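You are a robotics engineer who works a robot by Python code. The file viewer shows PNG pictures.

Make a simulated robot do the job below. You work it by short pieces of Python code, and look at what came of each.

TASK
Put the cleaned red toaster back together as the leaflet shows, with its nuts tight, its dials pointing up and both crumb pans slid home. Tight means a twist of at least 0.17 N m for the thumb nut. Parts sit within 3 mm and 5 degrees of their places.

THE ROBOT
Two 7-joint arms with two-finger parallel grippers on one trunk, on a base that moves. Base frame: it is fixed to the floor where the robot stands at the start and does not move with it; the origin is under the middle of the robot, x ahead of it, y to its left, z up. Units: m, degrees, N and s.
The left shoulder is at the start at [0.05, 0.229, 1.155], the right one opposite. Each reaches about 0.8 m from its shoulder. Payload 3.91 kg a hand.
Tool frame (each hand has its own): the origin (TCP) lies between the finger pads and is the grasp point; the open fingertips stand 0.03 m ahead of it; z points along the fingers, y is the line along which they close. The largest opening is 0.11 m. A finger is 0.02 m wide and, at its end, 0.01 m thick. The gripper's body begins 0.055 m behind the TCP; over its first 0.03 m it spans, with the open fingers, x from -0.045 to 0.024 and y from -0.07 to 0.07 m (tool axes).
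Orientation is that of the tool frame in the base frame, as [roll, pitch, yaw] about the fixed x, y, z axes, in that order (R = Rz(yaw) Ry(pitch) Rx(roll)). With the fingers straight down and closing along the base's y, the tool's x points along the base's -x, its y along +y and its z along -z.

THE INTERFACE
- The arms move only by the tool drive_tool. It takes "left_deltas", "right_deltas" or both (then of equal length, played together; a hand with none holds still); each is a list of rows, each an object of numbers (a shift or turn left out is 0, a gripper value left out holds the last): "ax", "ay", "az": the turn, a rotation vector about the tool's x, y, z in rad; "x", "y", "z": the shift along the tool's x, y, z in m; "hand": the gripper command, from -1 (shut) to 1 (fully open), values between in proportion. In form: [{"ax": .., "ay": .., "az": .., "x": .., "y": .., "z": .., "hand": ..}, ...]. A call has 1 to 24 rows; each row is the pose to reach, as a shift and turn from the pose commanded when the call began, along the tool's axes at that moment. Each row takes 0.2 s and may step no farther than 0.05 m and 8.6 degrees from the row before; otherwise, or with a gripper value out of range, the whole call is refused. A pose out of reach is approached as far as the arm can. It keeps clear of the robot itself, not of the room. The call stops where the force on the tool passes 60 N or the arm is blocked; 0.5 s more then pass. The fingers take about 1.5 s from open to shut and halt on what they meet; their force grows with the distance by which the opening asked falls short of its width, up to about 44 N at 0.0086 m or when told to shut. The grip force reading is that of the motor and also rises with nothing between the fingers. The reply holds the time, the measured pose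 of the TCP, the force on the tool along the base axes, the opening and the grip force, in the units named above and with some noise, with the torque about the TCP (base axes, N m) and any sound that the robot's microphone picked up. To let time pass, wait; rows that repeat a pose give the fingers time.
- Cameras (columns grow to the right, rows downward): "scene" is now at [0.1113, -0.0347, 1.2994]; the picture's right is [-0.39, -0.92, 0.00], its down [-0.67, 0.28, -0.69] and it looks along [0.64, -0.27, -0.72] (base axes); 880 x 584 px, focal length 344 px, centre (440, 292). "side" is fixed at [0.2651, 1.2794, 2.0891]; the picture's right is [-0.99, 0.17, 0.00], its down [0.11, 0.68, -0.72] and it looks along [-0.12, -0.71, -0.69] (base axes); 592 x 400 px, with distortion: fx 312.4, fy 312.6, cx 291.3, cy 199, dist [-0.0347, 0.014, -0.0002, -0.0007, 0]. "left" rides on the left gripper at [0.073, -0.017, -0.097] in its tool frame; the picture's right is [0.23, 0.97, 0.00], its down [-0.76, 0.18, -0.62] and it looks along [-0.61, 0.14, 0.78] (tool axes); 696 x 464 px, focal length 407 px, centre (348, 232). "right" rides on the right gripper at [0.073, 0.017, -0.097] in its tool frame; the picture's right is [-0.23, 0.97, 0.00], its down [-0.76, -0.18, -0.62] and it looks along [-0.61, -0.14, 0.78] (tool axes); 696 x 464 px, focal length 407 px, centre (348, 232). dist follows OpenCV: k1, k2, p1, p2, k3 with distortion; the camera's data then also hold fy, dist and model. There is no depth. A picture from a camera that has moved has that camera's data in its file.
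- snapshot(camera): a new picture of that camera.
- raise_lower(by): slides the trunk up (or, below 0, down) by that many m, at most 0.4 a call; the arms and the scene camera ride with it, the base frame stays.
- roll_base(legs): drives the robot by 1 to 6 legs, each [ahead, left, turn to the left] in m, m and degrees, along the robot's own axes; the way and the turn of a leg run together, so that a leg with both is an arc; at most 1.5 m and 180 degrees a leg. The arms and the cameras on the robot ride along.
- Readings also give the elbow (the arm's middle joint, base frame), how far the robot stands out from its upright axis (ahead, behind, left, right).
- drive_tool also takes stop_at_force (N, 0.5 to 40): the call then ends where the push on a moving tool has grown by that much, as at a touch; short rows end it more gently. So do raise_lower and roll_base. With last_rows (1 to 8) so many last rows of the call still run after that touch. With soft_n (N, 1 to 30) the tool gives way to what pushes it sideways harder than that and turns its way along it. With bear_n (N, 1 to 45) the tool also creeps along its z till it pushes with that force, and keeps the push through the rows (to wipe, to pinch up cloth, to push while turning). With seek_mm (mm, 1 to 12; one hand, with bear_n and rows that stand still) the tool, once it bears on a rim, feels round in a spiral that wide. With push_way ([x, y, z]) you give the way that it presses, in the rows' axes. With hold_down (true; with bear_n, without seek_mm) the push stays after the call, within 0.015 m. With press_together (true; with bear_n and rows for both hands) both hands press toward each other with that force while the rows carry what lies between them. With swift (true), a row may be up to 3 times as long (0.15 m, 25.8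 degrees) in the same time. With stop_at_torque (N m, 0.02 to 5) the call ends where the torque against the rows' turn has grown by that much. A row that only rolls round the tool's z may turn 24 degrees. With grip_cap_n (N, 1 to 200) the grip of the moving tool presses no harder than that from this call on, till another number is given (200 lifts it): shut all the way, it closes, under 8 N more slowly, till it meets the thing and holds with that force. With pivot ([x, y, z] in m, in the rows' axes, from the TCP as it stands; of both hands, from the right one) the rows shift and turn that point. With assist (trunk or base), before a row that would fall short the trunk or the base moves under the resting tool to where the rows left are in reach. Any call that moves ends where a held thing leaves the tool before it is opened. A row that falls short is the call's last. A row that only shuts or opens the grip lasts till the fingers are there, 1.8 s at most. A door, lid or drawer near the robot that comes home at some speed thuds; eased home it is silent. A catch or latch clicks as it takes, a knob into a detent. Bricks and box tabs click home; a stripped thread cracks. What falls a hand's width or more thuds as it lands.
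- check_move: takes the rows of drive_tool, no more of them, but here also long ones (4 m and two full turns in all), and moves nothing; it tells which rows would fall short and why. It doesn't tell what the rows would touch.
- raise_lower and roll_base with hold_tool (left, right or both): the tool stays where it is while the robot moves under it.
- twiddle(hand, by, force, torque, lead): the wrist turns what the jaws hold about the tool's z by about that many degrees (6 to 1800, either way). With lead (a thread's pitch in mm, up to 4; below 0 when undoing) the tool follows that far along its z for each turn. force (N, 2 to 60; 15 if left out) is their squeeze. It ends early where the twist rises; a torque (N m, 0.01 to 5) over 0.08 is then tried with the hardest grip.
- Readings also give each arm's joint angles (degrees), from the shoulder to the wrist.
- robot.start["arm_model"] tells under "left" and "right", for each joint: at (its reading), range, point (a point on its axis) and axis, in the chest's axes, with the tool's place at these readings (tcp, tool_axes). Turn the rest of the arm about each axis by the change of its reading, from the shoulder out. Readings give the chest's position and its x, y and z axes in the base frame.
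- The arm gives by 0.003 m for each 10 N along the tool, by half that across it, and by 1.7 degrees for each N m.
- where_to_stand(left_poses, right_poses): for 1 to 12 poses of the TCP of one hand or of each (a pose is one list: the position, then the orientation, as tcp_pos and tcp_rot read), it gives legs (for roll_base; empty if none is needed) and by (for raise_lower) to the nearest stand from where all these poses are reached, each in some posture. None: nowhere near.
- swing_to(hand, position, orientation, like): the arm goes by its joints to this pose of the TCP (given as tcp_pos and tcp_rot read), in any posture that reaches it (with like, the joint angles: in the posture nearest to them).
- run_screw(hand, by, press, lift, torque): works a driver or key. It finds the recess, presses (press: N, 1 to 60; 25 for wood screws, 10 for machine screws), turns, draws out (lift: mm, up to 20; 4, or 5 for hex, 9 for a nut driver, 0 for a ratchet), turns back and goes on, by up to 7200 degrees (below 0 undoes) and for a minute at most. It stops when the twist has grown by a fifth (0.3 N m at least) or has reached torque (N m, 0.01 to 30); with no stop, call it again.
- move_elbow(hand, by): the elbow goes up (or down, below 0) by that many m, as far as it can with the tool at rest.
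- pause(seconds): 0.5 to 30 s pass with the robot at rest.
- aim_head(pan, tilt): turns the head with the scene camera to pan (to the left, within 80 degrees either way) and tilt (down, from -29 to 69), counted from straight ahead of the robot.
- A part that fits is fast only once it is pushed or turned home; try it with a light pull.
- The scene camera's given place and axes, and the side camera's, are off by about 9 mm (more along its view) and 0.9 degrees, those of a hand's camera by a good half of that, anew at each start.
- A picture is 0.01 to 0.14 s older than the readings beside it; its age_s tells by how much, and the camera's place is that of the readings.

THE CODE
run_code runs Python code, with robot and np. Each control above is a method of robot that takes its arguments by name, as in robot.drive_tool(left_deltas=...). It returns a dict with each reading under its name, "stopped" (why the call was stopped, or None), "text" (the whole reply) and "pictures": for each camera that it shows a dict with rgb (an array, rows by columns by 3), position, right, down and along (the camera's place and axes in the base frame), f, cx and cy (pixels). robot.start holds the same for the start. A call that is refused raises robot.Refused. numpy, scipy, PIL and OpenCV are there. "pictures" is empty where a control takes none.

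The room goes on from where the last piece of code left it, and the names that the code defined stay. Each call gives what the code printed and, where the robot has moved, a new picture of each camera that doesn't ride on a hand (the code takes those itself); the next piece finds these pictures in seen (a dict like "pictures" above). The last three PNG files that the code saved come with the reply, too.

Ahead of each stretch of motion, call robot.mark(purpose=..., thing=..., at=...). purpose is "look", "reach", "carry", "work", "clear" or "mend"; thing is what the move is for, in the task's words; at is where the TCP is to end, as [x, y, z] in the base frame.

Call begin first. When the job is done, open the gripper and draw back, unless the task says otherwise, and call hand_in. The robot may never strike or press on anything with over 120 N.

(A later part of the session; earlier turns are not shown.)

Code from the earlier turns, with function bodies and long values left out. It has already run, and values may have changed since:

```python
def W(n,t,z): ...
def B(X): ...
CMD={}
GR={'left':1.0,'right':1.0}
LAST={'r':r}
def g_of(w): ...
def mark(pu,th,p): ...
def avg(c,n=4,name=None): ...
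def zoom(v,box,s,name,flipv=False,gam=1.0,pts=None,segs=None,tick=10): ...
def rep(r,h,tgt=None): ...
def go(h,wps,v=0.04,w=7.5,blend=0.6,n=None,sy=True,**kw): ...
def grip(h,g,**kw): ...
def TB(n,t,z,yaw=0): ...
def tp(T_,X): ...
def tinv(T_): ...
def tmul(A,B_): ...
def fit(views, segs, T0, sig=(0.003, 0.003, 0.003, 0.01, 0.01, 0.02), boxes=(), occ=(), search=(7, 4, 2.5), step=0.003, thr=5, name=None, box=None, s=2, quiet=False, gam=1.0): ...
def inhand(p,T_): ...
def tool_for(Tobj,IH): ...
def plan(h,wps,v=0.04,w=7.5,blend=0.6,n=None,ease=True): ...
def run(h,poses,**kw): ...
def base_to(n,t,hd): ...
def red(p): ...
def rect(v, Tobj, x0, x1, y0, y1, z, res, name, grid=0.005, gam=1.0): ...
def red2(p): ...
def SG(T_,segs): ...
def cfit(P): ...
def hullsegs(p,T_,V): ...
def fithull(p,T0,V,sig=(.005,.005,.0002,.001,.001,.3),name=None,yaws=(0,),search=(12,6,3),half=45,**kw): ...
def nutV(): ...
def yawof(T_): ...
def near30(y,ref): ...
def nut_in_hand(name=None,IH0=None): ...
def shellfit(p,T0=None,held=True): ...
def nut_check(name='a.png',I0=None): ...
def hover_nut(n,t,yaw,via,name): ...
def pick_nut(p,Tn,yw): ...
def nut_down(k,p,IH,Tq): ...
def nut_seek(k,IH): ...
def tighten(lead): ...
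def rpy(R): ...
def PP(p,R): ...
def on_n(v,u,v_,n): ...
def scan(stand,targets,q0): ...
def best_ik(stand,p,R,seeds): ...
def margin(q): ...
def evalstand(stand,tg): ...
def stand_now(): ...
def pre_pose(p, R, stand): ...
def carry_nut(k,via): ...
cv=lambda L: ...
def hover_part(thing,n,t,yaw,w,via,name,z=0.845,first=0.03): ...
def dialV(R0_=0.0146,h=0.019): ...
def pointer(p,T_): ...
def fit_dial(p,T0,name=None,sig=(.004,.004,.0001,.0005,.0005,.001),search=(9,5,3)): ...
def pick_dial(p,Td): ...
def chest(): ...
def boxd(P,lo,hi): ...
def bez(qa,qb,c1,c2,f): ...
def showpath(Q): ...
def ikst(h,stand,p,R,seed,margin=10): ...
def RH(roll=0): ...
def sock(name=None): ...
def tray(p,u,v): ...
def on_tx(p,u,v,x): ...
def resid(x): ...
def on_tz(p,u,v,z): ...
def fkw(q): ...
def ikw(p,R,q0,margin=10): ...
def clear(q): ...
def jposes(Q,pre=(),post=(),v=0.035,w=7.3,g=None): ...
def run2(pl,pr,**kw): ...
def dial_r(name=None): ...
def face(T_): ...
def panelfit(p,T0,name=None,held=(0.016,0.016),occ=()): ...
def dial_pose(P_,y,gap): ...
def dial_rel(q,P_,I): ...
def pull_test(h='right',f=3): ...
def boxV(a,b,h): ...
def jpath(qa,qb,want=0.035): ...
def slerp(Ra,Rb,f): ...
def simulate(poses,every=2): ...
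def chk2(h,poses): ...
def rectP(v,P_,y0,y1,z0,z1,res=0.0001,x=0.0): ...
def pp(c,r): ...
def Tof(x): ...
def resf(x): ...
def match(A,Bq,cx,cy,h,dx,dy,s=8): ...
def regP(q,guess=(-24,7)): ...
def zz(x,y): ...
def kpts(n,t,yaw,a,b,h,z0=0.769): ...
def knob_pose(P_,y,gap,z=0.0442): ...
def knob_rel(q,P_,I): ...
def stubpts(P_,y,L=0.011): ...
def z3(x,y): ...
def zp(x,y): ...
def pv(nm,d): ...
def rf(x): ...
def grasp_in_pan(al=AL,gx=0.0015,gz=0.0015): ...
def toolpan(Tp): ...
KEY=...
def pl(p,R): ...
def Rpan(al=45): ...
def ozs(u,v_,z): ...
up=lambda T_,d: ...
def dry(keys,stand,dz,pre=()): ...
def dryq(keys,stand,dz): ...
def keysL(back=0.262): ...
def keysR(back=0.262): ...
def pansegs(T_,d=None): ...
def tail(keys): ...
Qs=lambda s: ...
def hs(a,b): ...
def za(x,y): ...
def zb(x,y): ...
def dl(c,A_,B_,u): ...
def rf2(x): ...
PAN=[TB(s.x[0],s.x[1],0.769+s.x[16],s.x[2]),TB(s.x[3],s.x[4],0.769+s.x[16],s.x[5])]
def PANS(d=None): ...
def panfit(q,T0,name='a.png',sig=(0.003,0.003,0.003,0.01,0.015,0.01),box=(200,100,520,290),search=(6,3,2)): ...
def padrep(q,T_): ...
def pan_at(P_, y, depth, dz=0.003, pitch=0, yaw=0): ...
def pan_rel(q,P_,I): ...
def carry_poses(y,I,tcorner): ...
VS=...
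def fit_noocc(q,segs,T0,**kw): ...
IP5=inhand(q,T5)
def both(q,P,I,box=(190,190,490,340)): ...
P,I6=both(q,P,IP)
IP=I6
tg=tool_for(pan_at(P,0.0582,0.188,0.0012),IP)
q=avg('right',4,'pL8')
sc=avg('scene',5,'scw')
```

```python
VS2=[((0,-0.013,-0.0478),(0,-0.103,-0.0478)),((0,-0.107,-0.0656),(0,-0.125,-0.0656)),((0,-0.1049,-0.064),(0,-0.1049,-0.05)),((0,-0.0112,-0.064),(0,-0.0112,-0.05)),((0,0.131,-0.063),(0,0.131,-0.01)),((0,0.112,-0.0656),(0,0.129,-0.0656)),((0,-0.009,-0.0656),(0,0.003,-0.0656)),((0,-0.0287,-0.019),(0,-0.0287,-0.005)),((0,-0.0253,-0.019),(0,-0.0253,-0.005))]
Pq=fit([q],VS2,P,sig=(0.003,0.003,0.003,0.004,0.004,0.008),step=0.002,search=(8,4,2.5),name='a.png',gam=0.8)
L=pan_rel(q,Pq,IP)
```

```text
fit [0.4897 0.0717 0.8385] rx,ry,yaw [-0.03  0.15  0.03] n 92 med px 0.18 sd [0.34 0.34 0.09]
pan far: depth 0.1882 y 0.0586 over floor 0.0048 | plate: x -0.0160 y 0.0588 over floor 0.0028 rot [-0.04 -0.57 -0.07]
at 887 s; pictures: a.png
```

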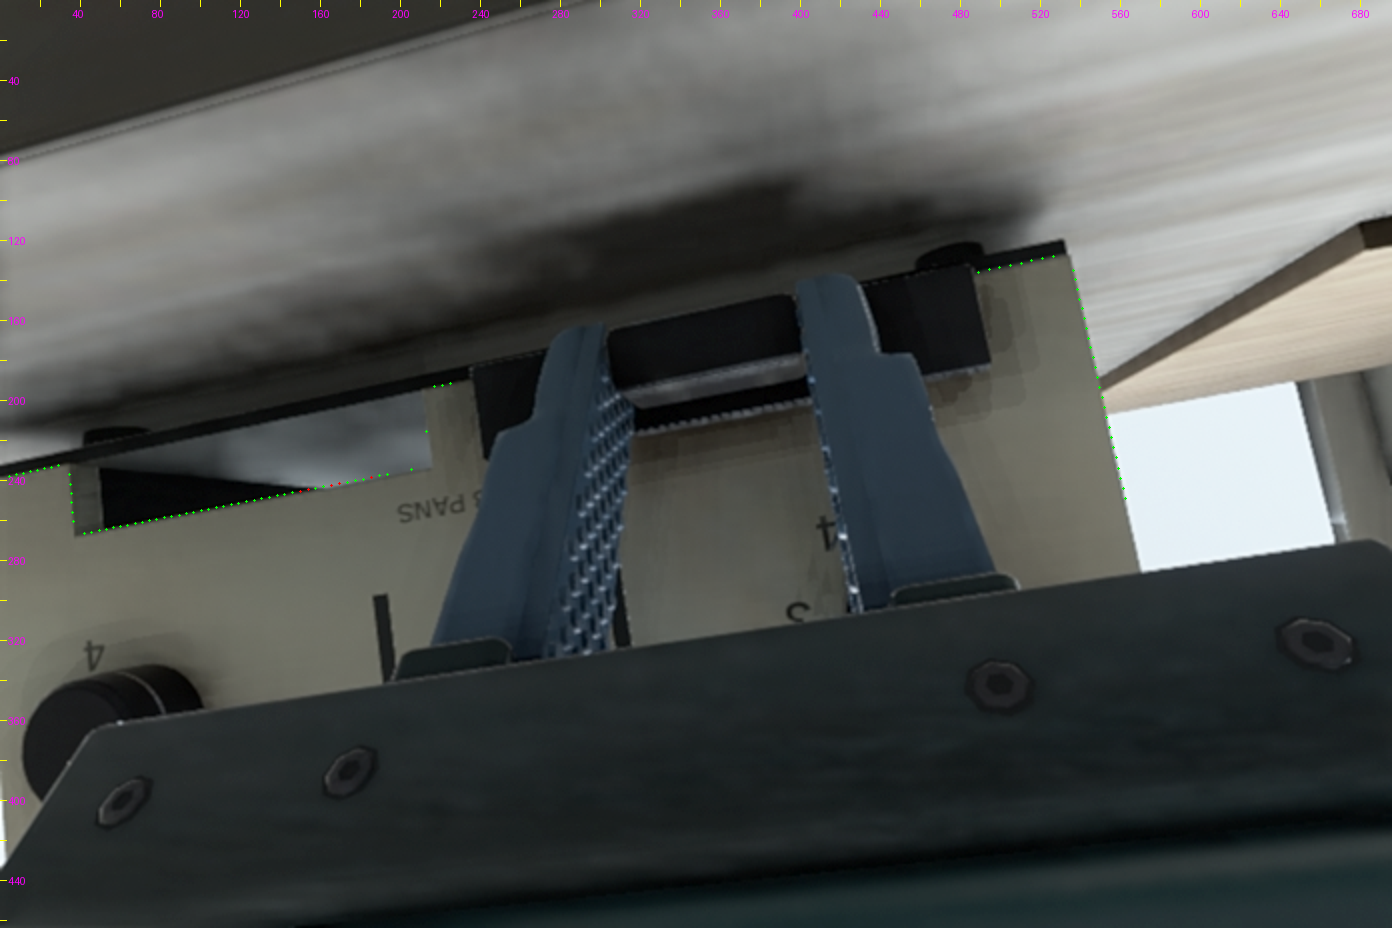

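```python
CMD['right']=(q['tcp'],q['R'])
w1=tool_for(pan_at(Pq,0.0582,0.194,0.0008),IP); w2=tool_for(pan_at(Pq,0.0582,0.206,0.0006),IP)
r=go('right',[w1,w2],v=0.0025,sy=False,stop_at_force=7)
q=avg('right',4,'pL9')
Pq=fit([q],VS2,Pq,sig=(0.003,0.003,0.003,0.004,0.004,0.008),step=0.002,search=(8,4,2.5),name='a.png',gam=0.8)
L=pan_rel(q,Pq,IP)
T_=panfit(q,tmul((q['R'],q['tcp']),IP),'b.png',sig=(0.001,0.001,0.001,0.005,0.005,0.005)); padrep(q,T_)
```

```text
right at [0.4535 0.13   0.8036] yaw,tilt,roll [-0.04 44.74  0.33] F [-2.  -0.8  0. ] M [ 0.02 -0.    0.04] w 0.0331 gf 43.9 q [ 56  42 -90 104  13 -62  84] t 888.8 err [-6.9  0.2  1.4]
  > stopped in row 8 (right hand): the force on the tool changed by as much as was asked; the commanded pose now lies on the row's line, as far along as the tool got
fit [0.4891 0.0722 0.8388] rx,ry,yaw [-0.17  0.28 -0.02] n 89 med px 0.16 sd [0.22 0.15 0.05]
pan far: depth 0.1996 y 0.0599 over floor 0.0014 | plate: x -0.0046 y 0.0583 over floor 0.0018 rot [0.15 0.1  0.46]
fit [0.4836 0.1301 0.7748] rx,ry,yaw [-0.35  0.38  0.58] n 66 med px 0.51 sd [0.71 0.18 0.16]
tip corners in pan [-0.0161  0.0002  0.0004] [-0.002   0.      0.0146] rot [ 0.6 -0.1 -0.4]
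at 889 s; pictures: scene, side, a.png, b.png
```

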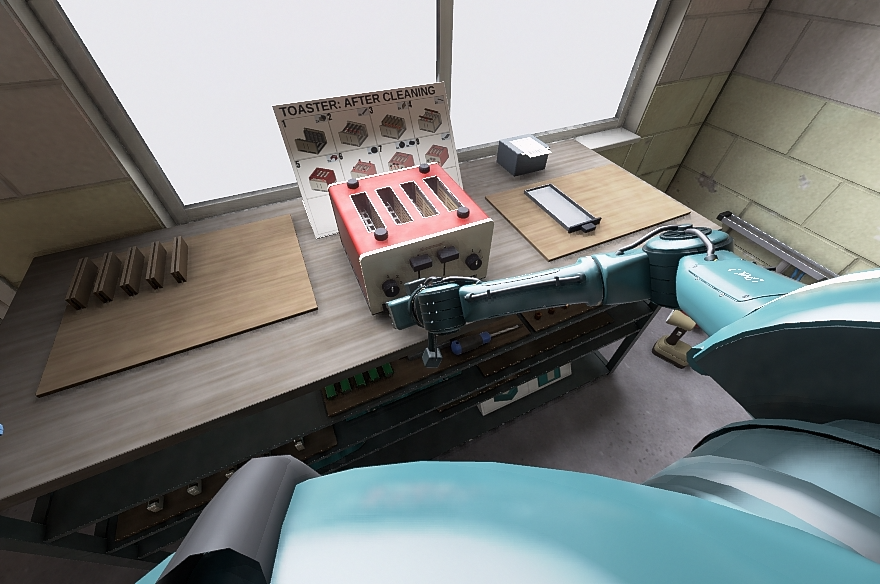

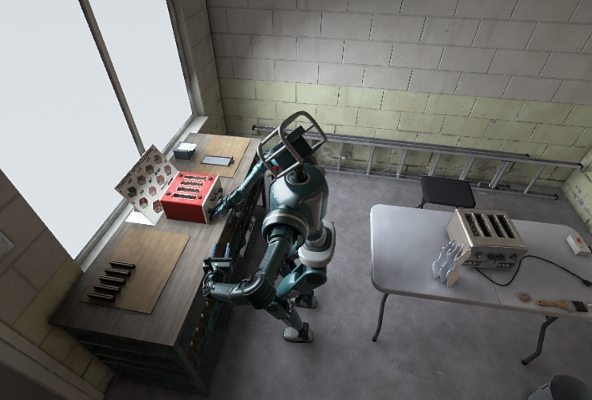

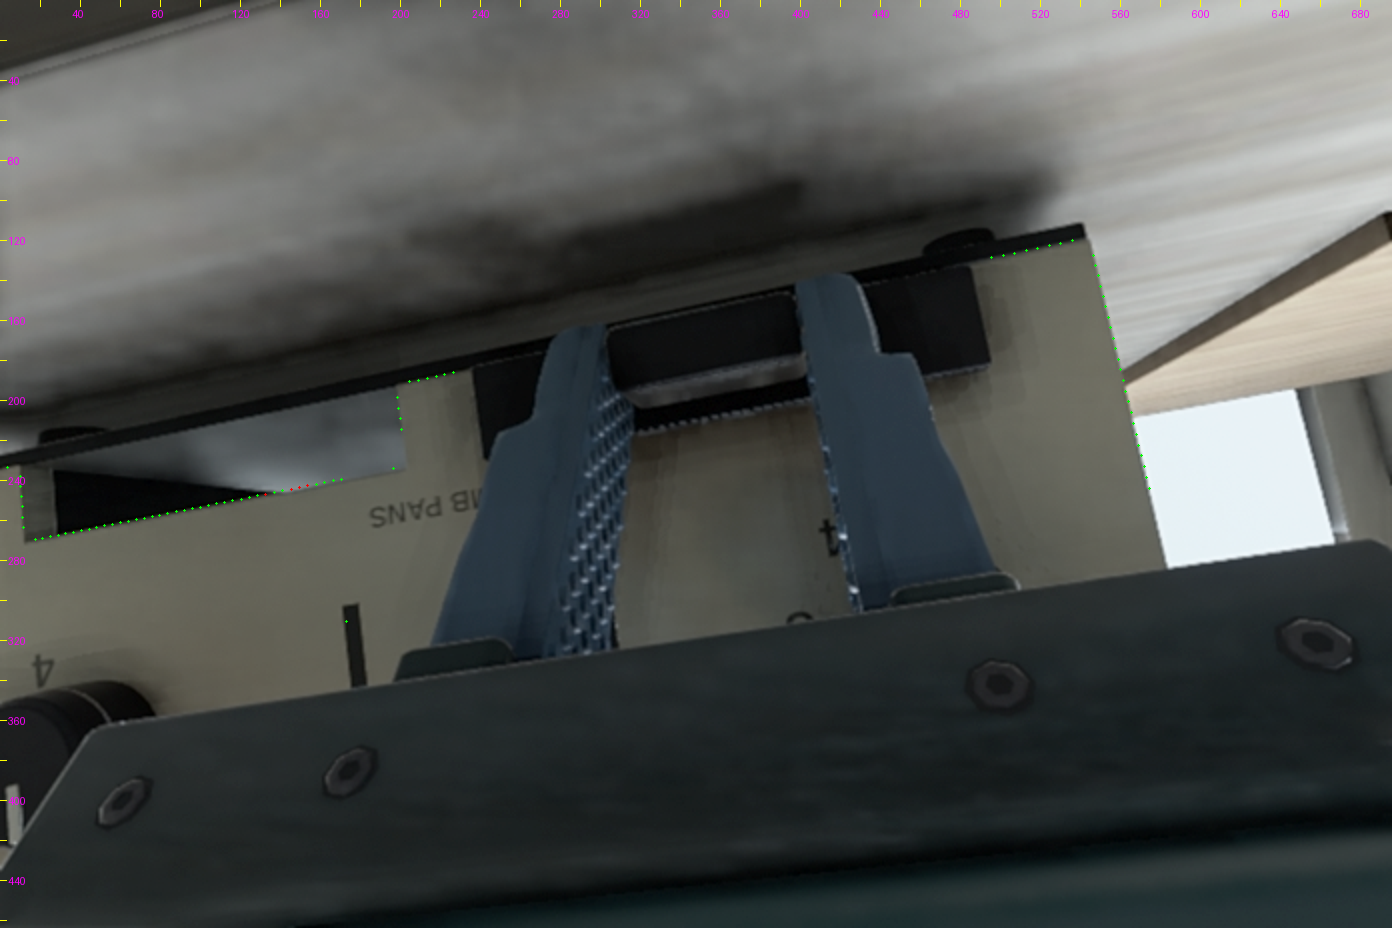

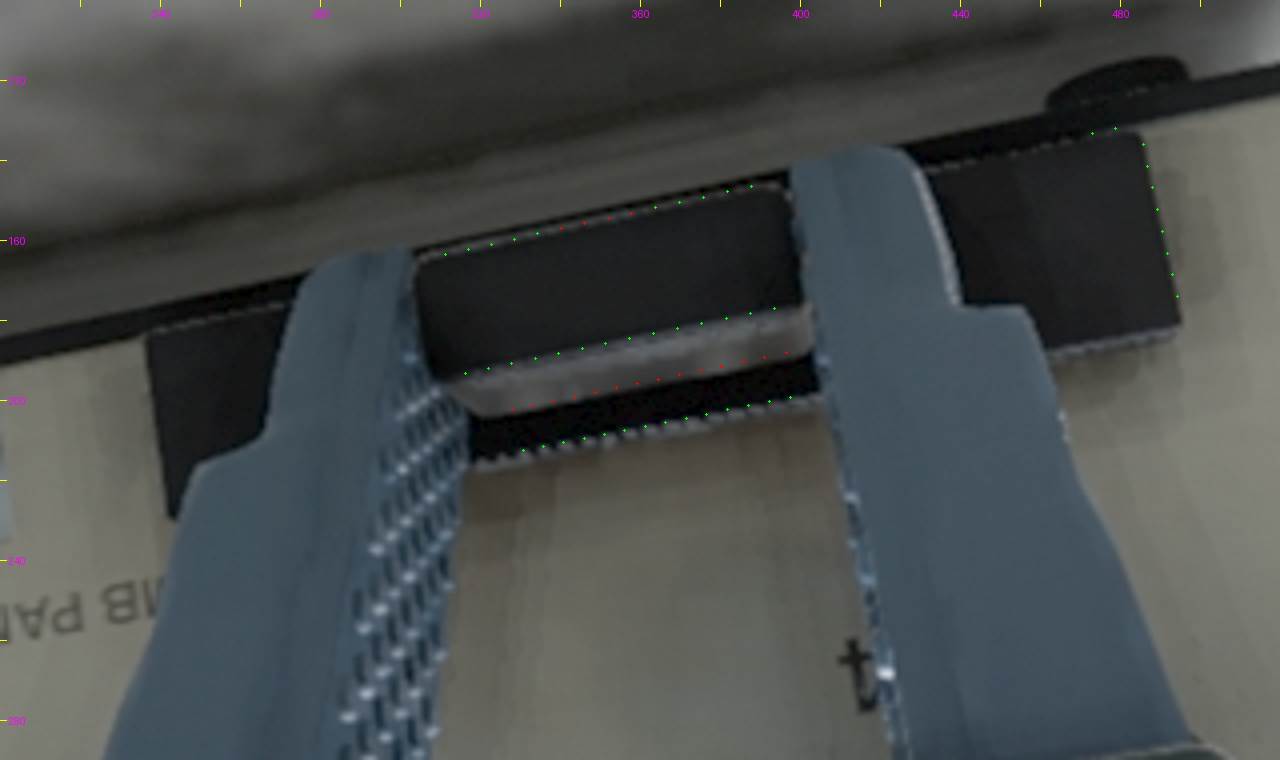

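```python
CMD['right']=(q['tcp'],q['R'])
p,R=CMD['right']
r=go('right',[(p+W(0.0005,0,-0.002),R),(p+W(0.004,0,-0.0022),R)],v=0.0015,sy=False,stop_at_force=7)
mark('clear','crumb pan',p+W(-0.05,0,0.035))
r=grip('right',g_of(0.046))
q=avg('right',4,'pL10')
Pq=fit([q],VS2,Pq,sig=(0.003,0.003,0.003,0.004,0.004,0.008),step=0.002,search=(8,4,2.5),name='a.png',gam=0.8)
def seat(q,Pq,y,name='b.png'):
    T0=pan_at(Pq,y,0.1995,0.0)
    T_=fit([q],PANS()[:8],T0,sig=(0.003,0.002,0.002,0.004,0.004,0.008),step=0.002,search=(6,3,2),name=name,box=(200,100,520,290),s=4,gam=0.6)
    L=tmul(tinv(Pq),T_); print('plate x %.4f y %.4f over floor %.4f'%(L[1][0],L[1][1],L[1][2]+0.0656)); return T_
seat(q,Pq,0.058)
```

```text
right at [0.4527 0.1305 0.8027] yaw,tilt,roll [ 0.03 45.1   0.18] F [-2.  -0.1  2.9] M [-0.11 -0.07  0.  ] w 0.0331 gf 43.5 q [ 56  42 -90 104  12 -62  84] t 890.1 err [-4.7  0.4  1.3]
  > stopped in row 4 (right hand): the force on the tool changed by as much as was asked; the commanded pose now lies on the row's line, as far along as the tool got
right at [0.4523 0.1298 0.8025] yaw,tilt,roll [-0.01 45.08  0.11] F [-0.2 -0.2 -0.7] M [ 0.01 -0.02 -0.01] w 0.046 gf 0.1 q [ 56  42 -90 103  12 -62  84] t 890.9 
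fit [0.4883 0.0722 0.8406] rx,ry,yaw [-0.16  0.37 -0.16] n 79 med px 0.16 sd [0.29 0.3  0.07]
fit [0.4836 0.13   0.7755] rx,ry,yaw [-0.41  0.04  0.03] n 64 med px 0.37 sd [0.72 2.   0.15]
plate x -0.0044 y 0.0580 over floor 0.0007
at 891 s; pictures: scene, side, a.png, b.png
```

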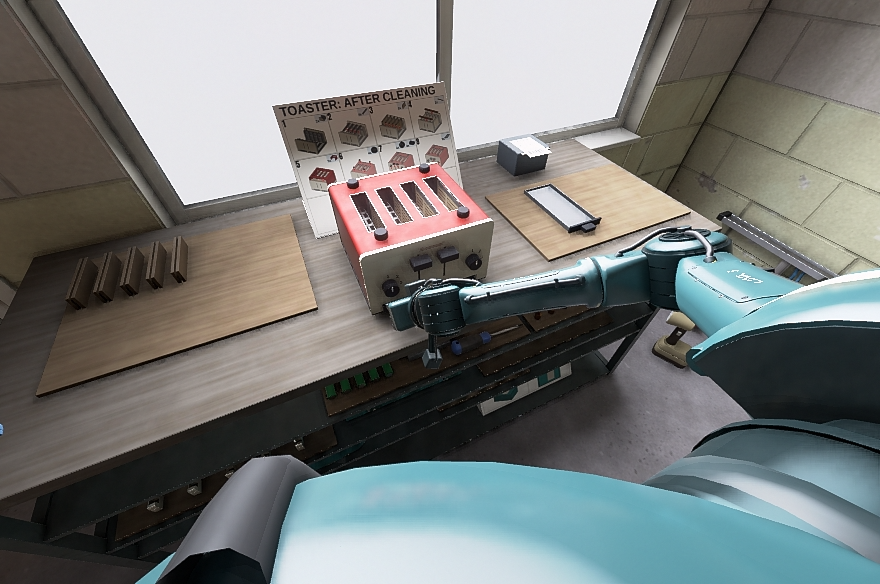

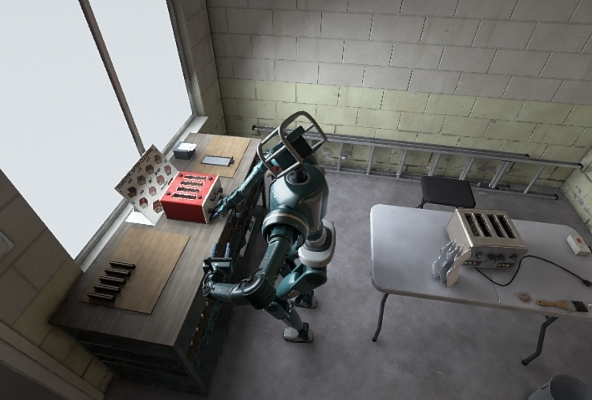

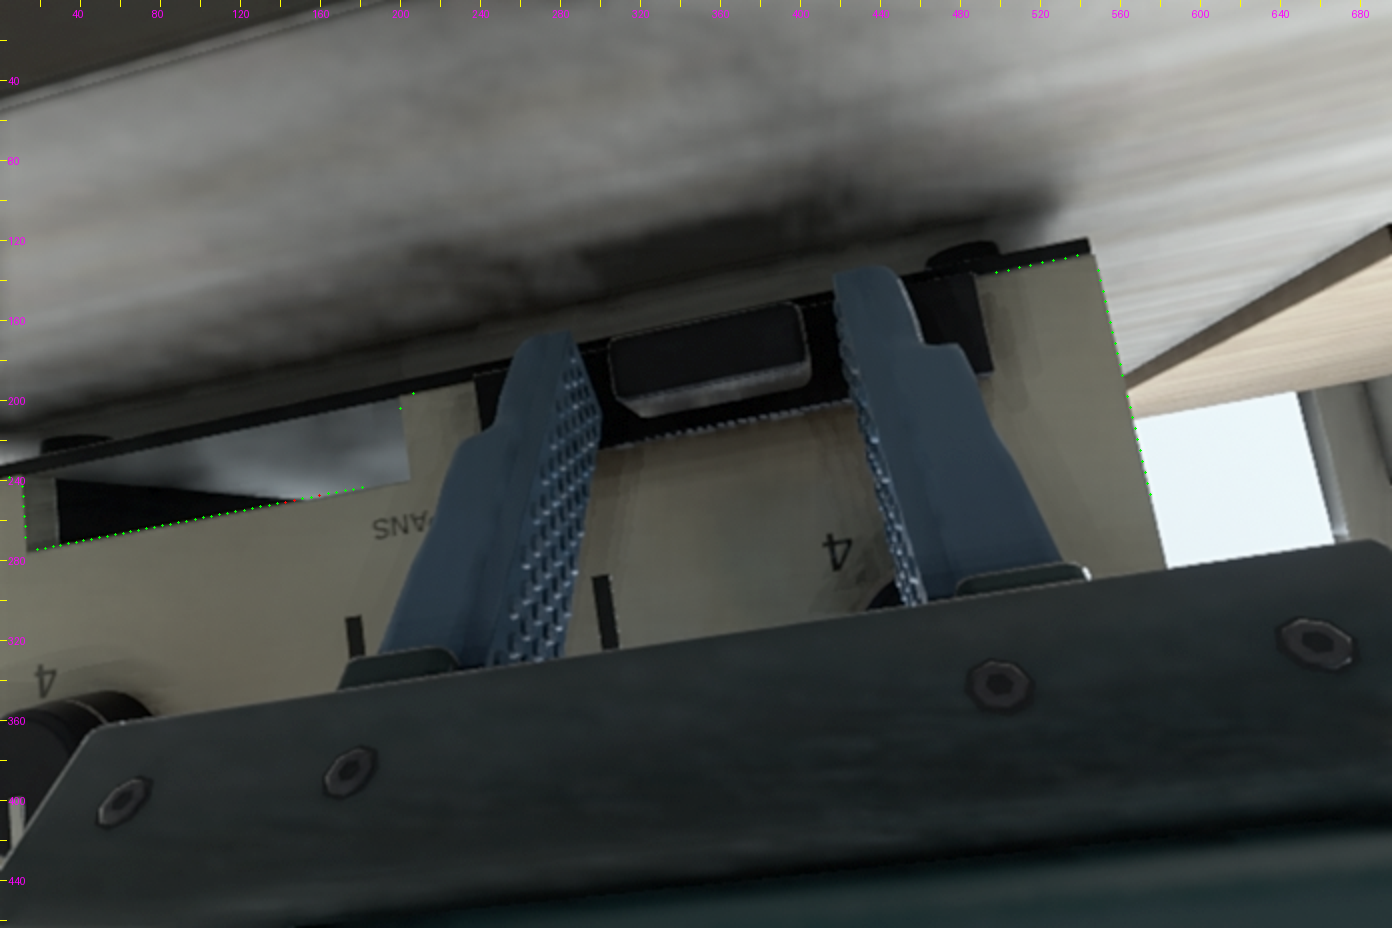

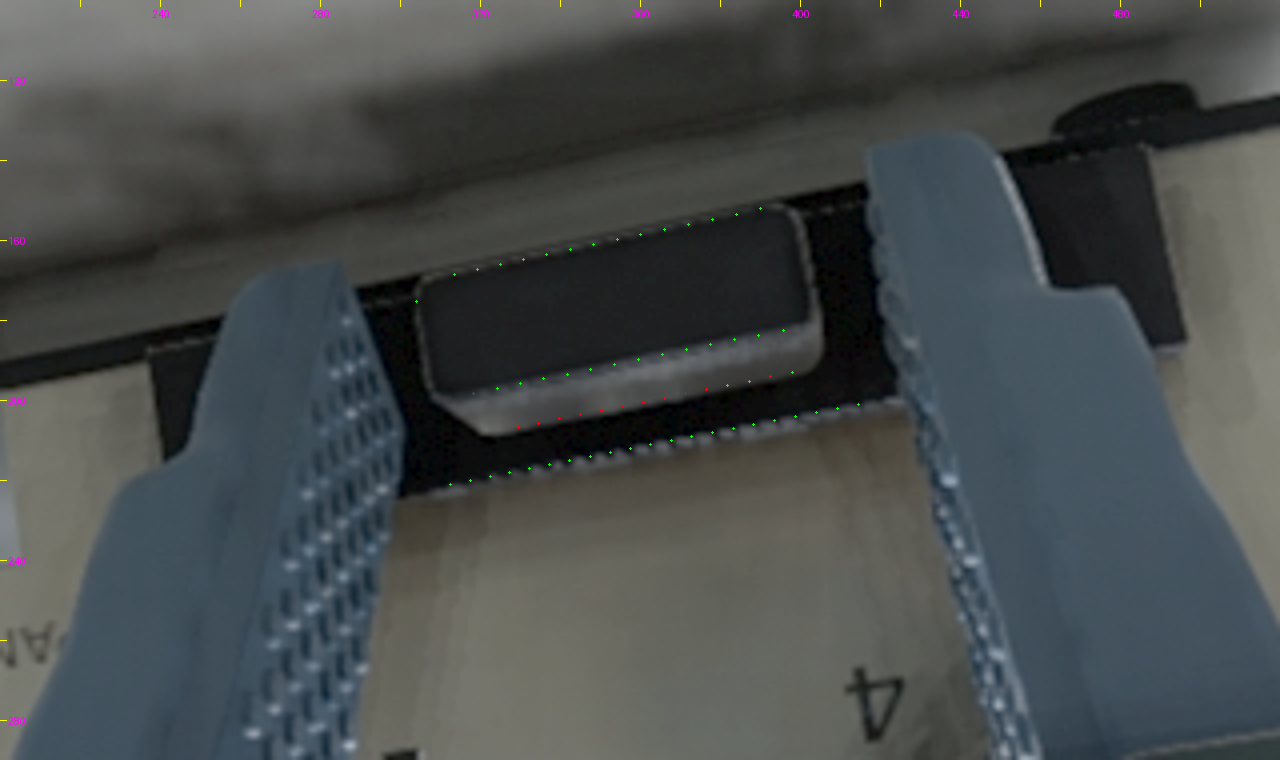

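```python
ST=(-0.07,0.187,0.6)
CMD['right']=(q['tcp'],q['R']); p0,R0_=CMD['right']
GP=grasp_in_pan(45,gx=0.002,gz=0.0003)
hovT=(PAN[0][0],tp(PAN[0],np.array([-0.028,0,0.035])))
ph,Rh=toolpan(hovT); pp_,Rp_=pre_pose(ph,Rh,ST); print(B(ph),B(pp_))
wps=[(p0+W(-0.055,0,0.03),R0_),(W(0.40,-0.13,0.845),Rp_),(pp_,Rp_)]
poses=plan('right',wps,v=0.035,w=7); print(len(poses))
for p,R,g in poses: print(np.round(B(p),3),end=' ')
print()
chk2('right',poses)
rest=[pre_pose(*toolpan(k),ST) for k in [PAN[0],up(PAN[0],0.02),TB(0.256,-0.19,0.792,0),TB(0.259,0.0145,0.778,0),TB(0.483,0.0145,0.775,0)]]
chk2('right',plan('right',wps+rest,v=0.035,w=7))
```

```text
[ 0.4799 -0.3791  0.8355] [ 0.4824 -0.2693  0.8355]
16
[0.436 0.13  0.812] [0.407 0.127 0.827] [0.398 0.105 0.834] [0.398 0.07  0.835] [0.398 0.036 0.837] [0.399 0.001 0.839] [ 0.399 -0.033  0.84 ] [ 0.399 -0.068  0.842] [ 0.4   -0.102  0.844] [ 0.405 -0.135  0.844] [ 0.421 -0.166  0.843] [ 0.439 -0.195  0.841] [ 0.456 -0.225  0.839] [ 0.474 -0.254  0.836] [ 0.482 -0.268  0.836] [ 0.482 -0.269  0.835] 
check: every row is in reach
check: every row is in reach
at 891 s; pictures: scene, side
```

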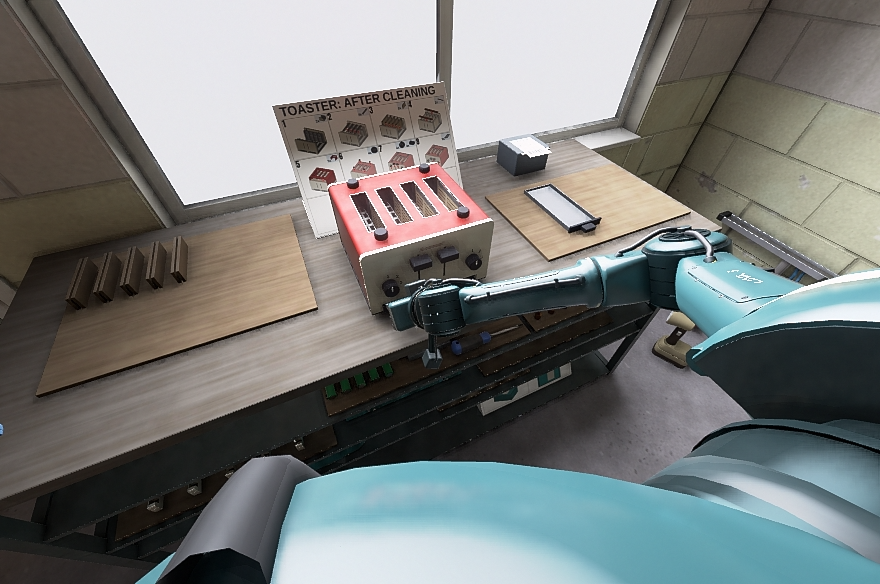

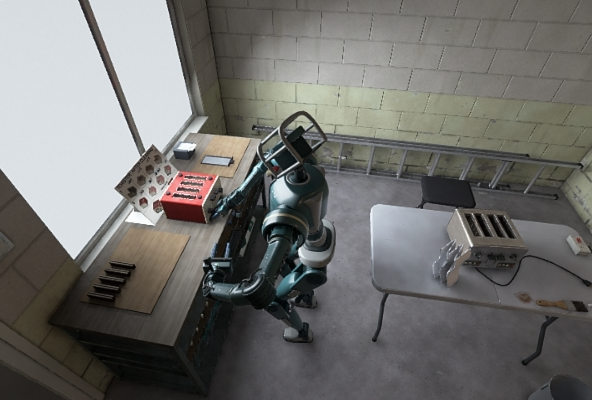

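```python
mark('reach','crumb pan',toolpan(PAN[0])[0])
r=run('right',poses)
if r['stopped'] is None:
    base_to(*ST)
    q=avg('right',3,'pR1')
    zoom(q,(0,0,696,464),2,'b.png',segs=pansegs(PAN[0]))
    T1=panfit(q,PAN[0],'a.png',box=(200,30,520,240),search=(14,7,3),sig=(0.004,0.005,0.003,0.01,0.01,0.01))
```

```text
right at [ 0.4823 -0.269   0.8319] yaw,tilt,roll [-0.05 44.71  0.37] F [-0.4 -0.1 -0.4] M [ 0.01 -0.02  0.01] w 0.046 gf 0.0 q [ 64  72 -94  66 111 -17 -20] t 894.4 err [-0.   0.4 -3.5]
leg [-0.004 -0.11   0.   ]
base [-0.0696  0.1858  0.    ] 0.3
left at [0.2442 0.4459 1.0403] yaw,tilt,roll [145.92 -89.86  46.31] F [ 0.4  0.1 -0.8] M [ 0.03 -0.02  0.02] w 0.0444 gf 0.1 q [  -4  106  -33  120   22   64 -136] t 896.2 
right at [ 0.4783 -0.3782  0.8328] yaw,tilt,roll [-0.12 44.76  0.39] F [ 0.3 -0.8  0.5] M [-0.02 -0.02 -0.01] w 0.046 gf 0.0 q [ 65  72 -94  66 111 -17 -20] t 896.2 
fit [ 0.5376 -0.3785  0.7717] rx,ry,yaw [ 0.19 -0.13  0.48] n 244 med px 0.14 sd [0.35 0.1  0.14]
at 896 s; pictures: scene, side, b.png, a.png
```

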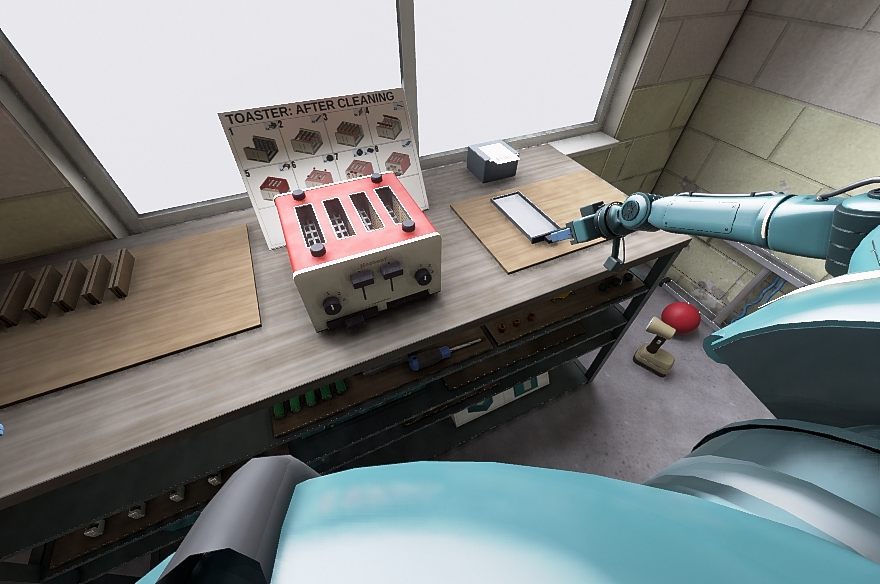

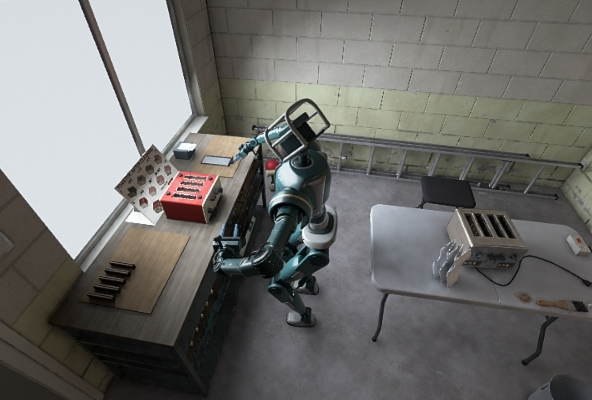

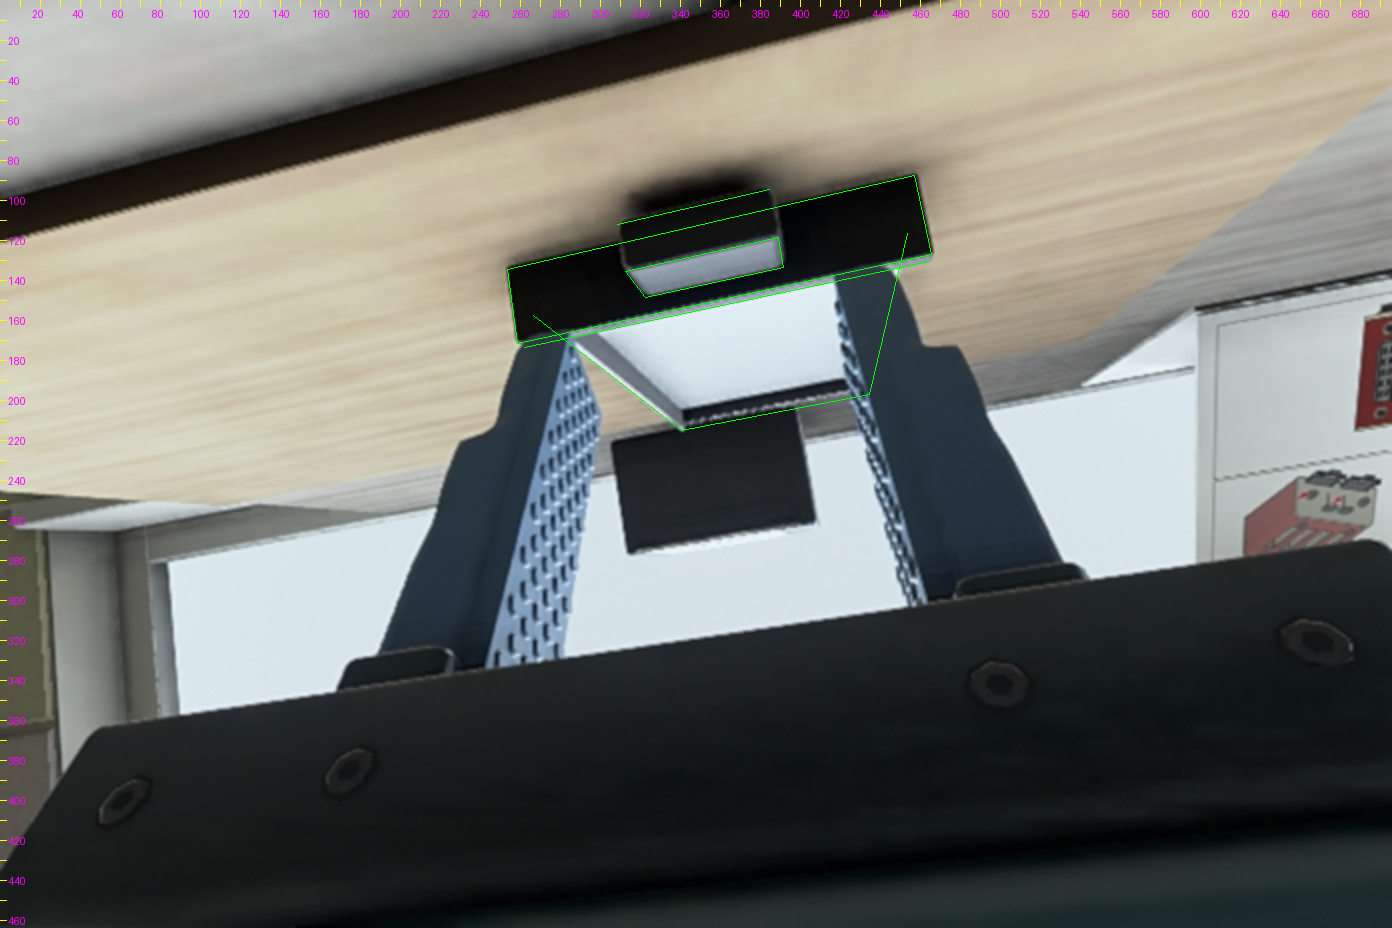

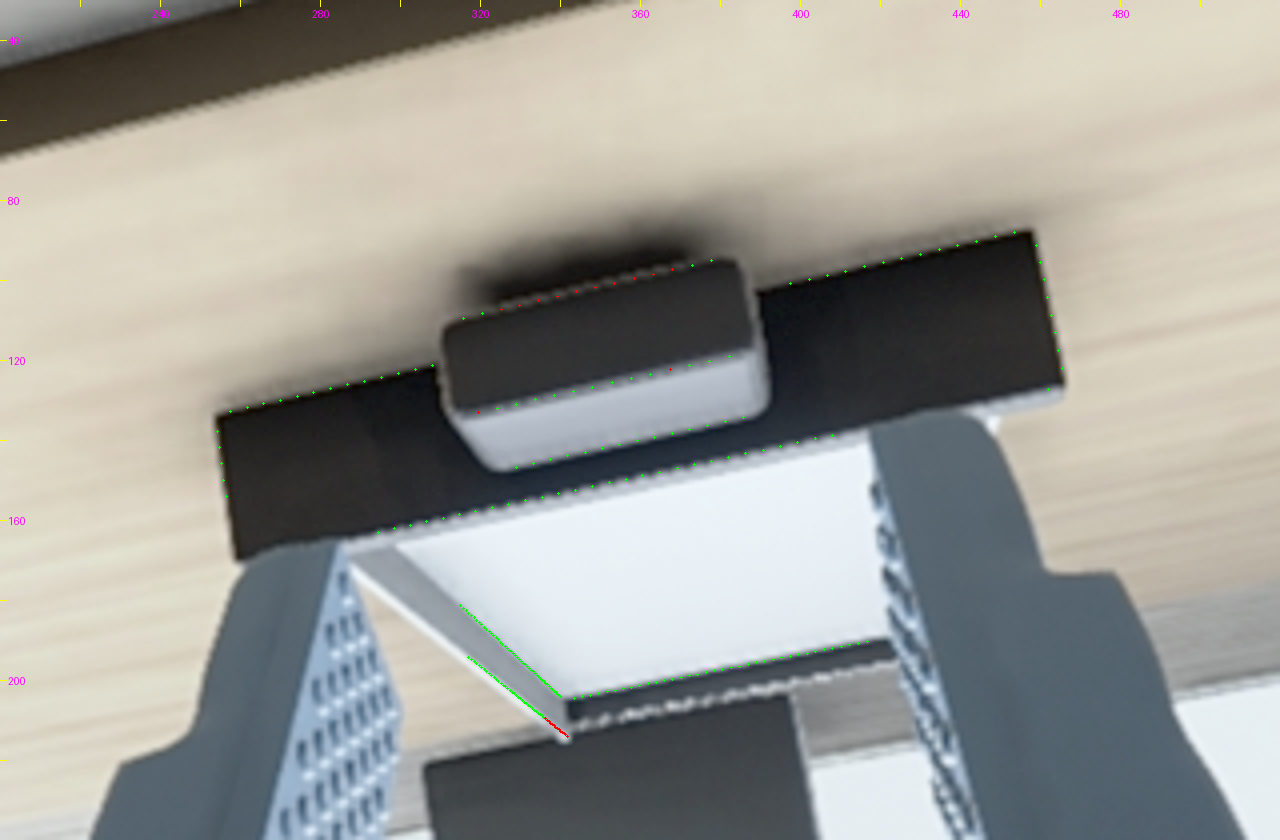

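```python
Tt=TB(*B(T1[1]),0.3)
pg,Rg=toolpan(Tt); print(B(pg))
CMD['right']=(q['tcp'],q['R'])
r=go('right',[(pg+W(-0.010,0,0.010),Rg),(pg,Rg)],v=0.006,sy=False,stop_at_force=3)
q=avg('right',3,'pR2')
T2=panfit(q,T1); padrep(q,T2)
```

```text
[ 0.5074 -0.3786  0.8003]
right at [ 0.5062 -0.3775  0.7987] yaw,tilt,roll [ 0.11 45.08  0.1 ] F [-0.8 -0.4 -0.1] M [ 0.   -0.01  0.01] w 0.046 gf 0.1 q [ 57  62 -86  52 120 -18 -34] t 898.3 err [-1.2  1.2 -1.7]
fit [ 0.5388 -0.3761  0.7711] rx,ry,yaw [ 0.08 -0.03  0.29] n 199 med px 0.18 sd [0.62 0.6  0.14]
tip corners in pan [-0.0185 -0.0012 -0.0007] [-0.0044 -0.0012  0.0135] rot [-0.  -0.1 -0.1]
at 898 s; pictures: scene, side, a.png
```

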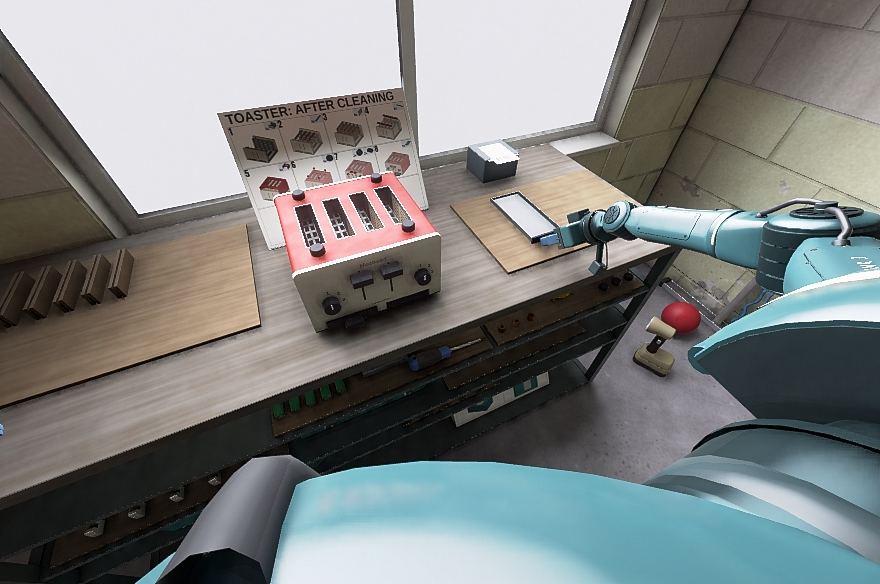

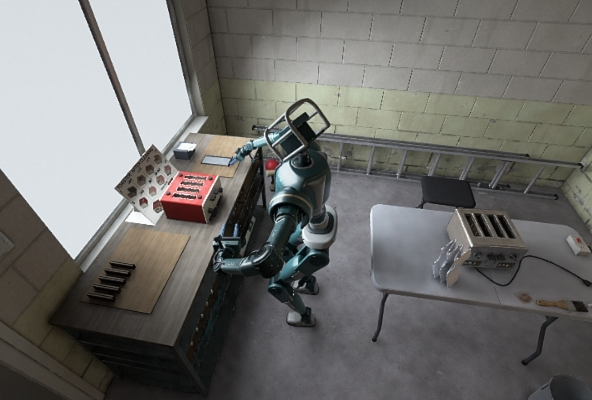

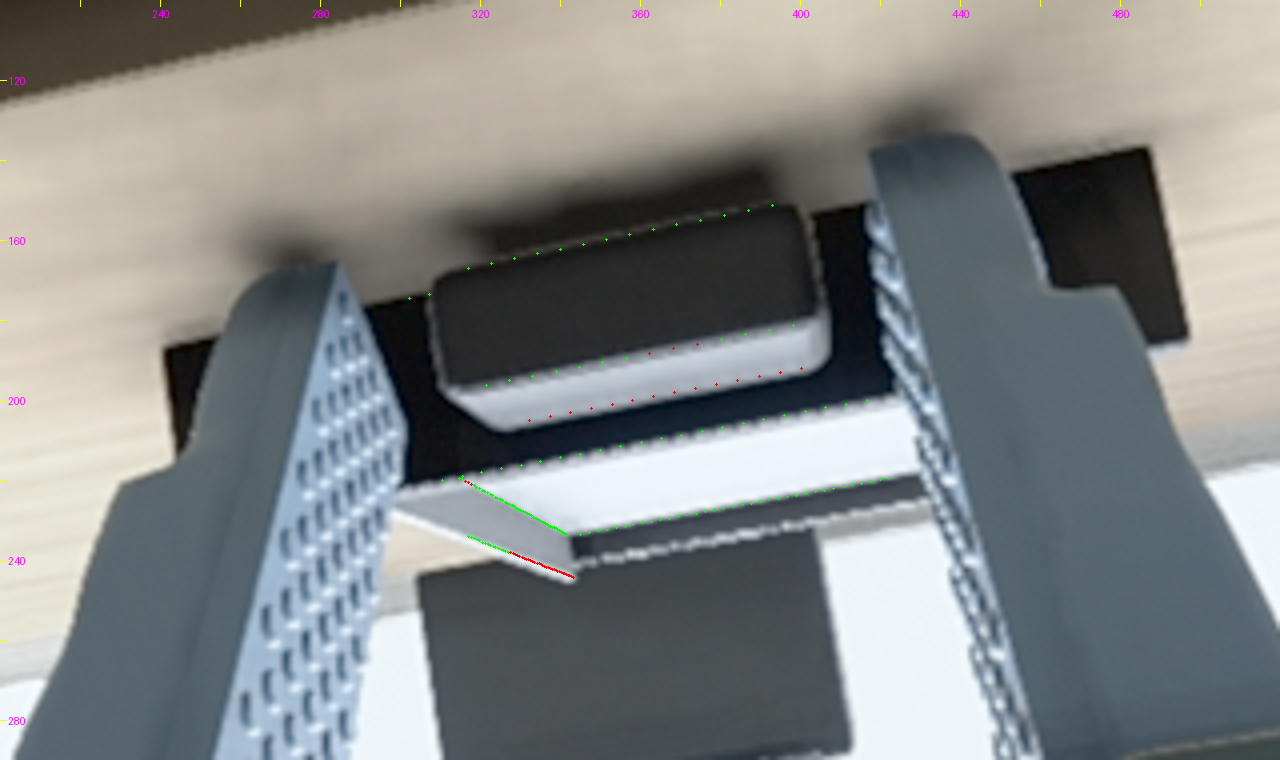

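```python
CMD['right']=(q['tcp'],q['R'])
pg=q['tcp']+W(0.002,0.001,0.0005)
d=q['R'].T@(pg-q['tcp'])
row={'x':float(d[0]),'y':float(d[1]),'z':float(d[2]),'hand':-1}
r=robot.drive_tool(right_deltas=[row]*6,grip_cap_n=40); LAST['r']=r; GR['right']=-1; rep(r,'right')
CMD['right']=(pg,q['R'])
q0=avg('right',3,'pR3'); T3=panfit(q0,T2,'b.png'); padrep(q0,T3)
if r['right_finger_force']>35:
    mark('carry','crumb pan',toolpan(KEY['startR'])[0])
    p,R=CMD['right']
    r=go('right',[(p+np.array([0,0,0.02]),R)],v=0.007,sy=False)
    q=avg('right',3,'pR4')
    IP0=inhand(q0,T3)
    T4=panfit(q,tmul((q['R'],q['tcp']),IP0),'a.png',sig=(0.002,0.002,0.002,0.01,0.04,0.01),search=(9,4,2)); padrep(q,T4)
    IP=inhand(q,T4); Pn=TB(0.4878,0.0725,0.839,0.0)
    CMD['right']=(q['tcp'],q['R'])
    poses=carry_poses(-0.058,IP,-0.20)
    chk2('right',poses)
    chk2('right',plan('right',[(p,R) for p,R,g in poses[3::4]]+[poses[-1][:2],tool_for(pan_at(Pn,-0.058,0.2,0.001),IP)],v=0.03))
```

```text
right at [ 0.5075 -0.3767  0.7995] yaw,tilt,roll [ 0.14 45.1   0.02] F [-0.5 -0.5 -0.8] M [-0.03 -0.   -0.03] w 0.0328 gf 44.6 q [ 57  62 -86  52 120 -18 -33] t 899.6 
fit [ 0.5378 -0.3766  0.771 ] rx,ry,yaw [-0.08 -0.02  0.27] n 152 med px 0.22 sd [0.63 0.17 0.16]
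tip corners in pan [-0.0162  0.0001  0.0003] [-0.002   0.      0.0145] rot [ 0.1 -0.1 -0.1]
right at [ 0.5095 -0.3757  0.8193] yaw,tilt,roll [ 0.18 45.02 -0.04] F [ 0.3  0.  -1. ] M [0.01 0.07 0.01] w 0.0328 gf 43.8 q [ 61  65 -89  56 115 -19 -26] t 901.3 err [1.3 0.8 0.1]
fit [ 0.5397 -0.3757  0.7907] rx,ry,yaw [-0.18  0.07  0.31] n 153 med px 0.22 sd [0.61 0.17 0.16]
tip corners in pan [-0.0161  0.0001  0.0003] [-0.0019  0.      0.0145] rot [ 0.2 -0.1 -0.2]
22 [0.261 0.246 0.232 0.218 0.203 0.189 0.175 0.161 0.146 0.132 0.118 0.104 0.087 0.062 0.038 0.024 0.023 0.023 0.022 0.022 0.021 0.021]
check: every row is in reach
check: every row is in reach
at 901 s; pictures: scene, side, b.png, a.png
```

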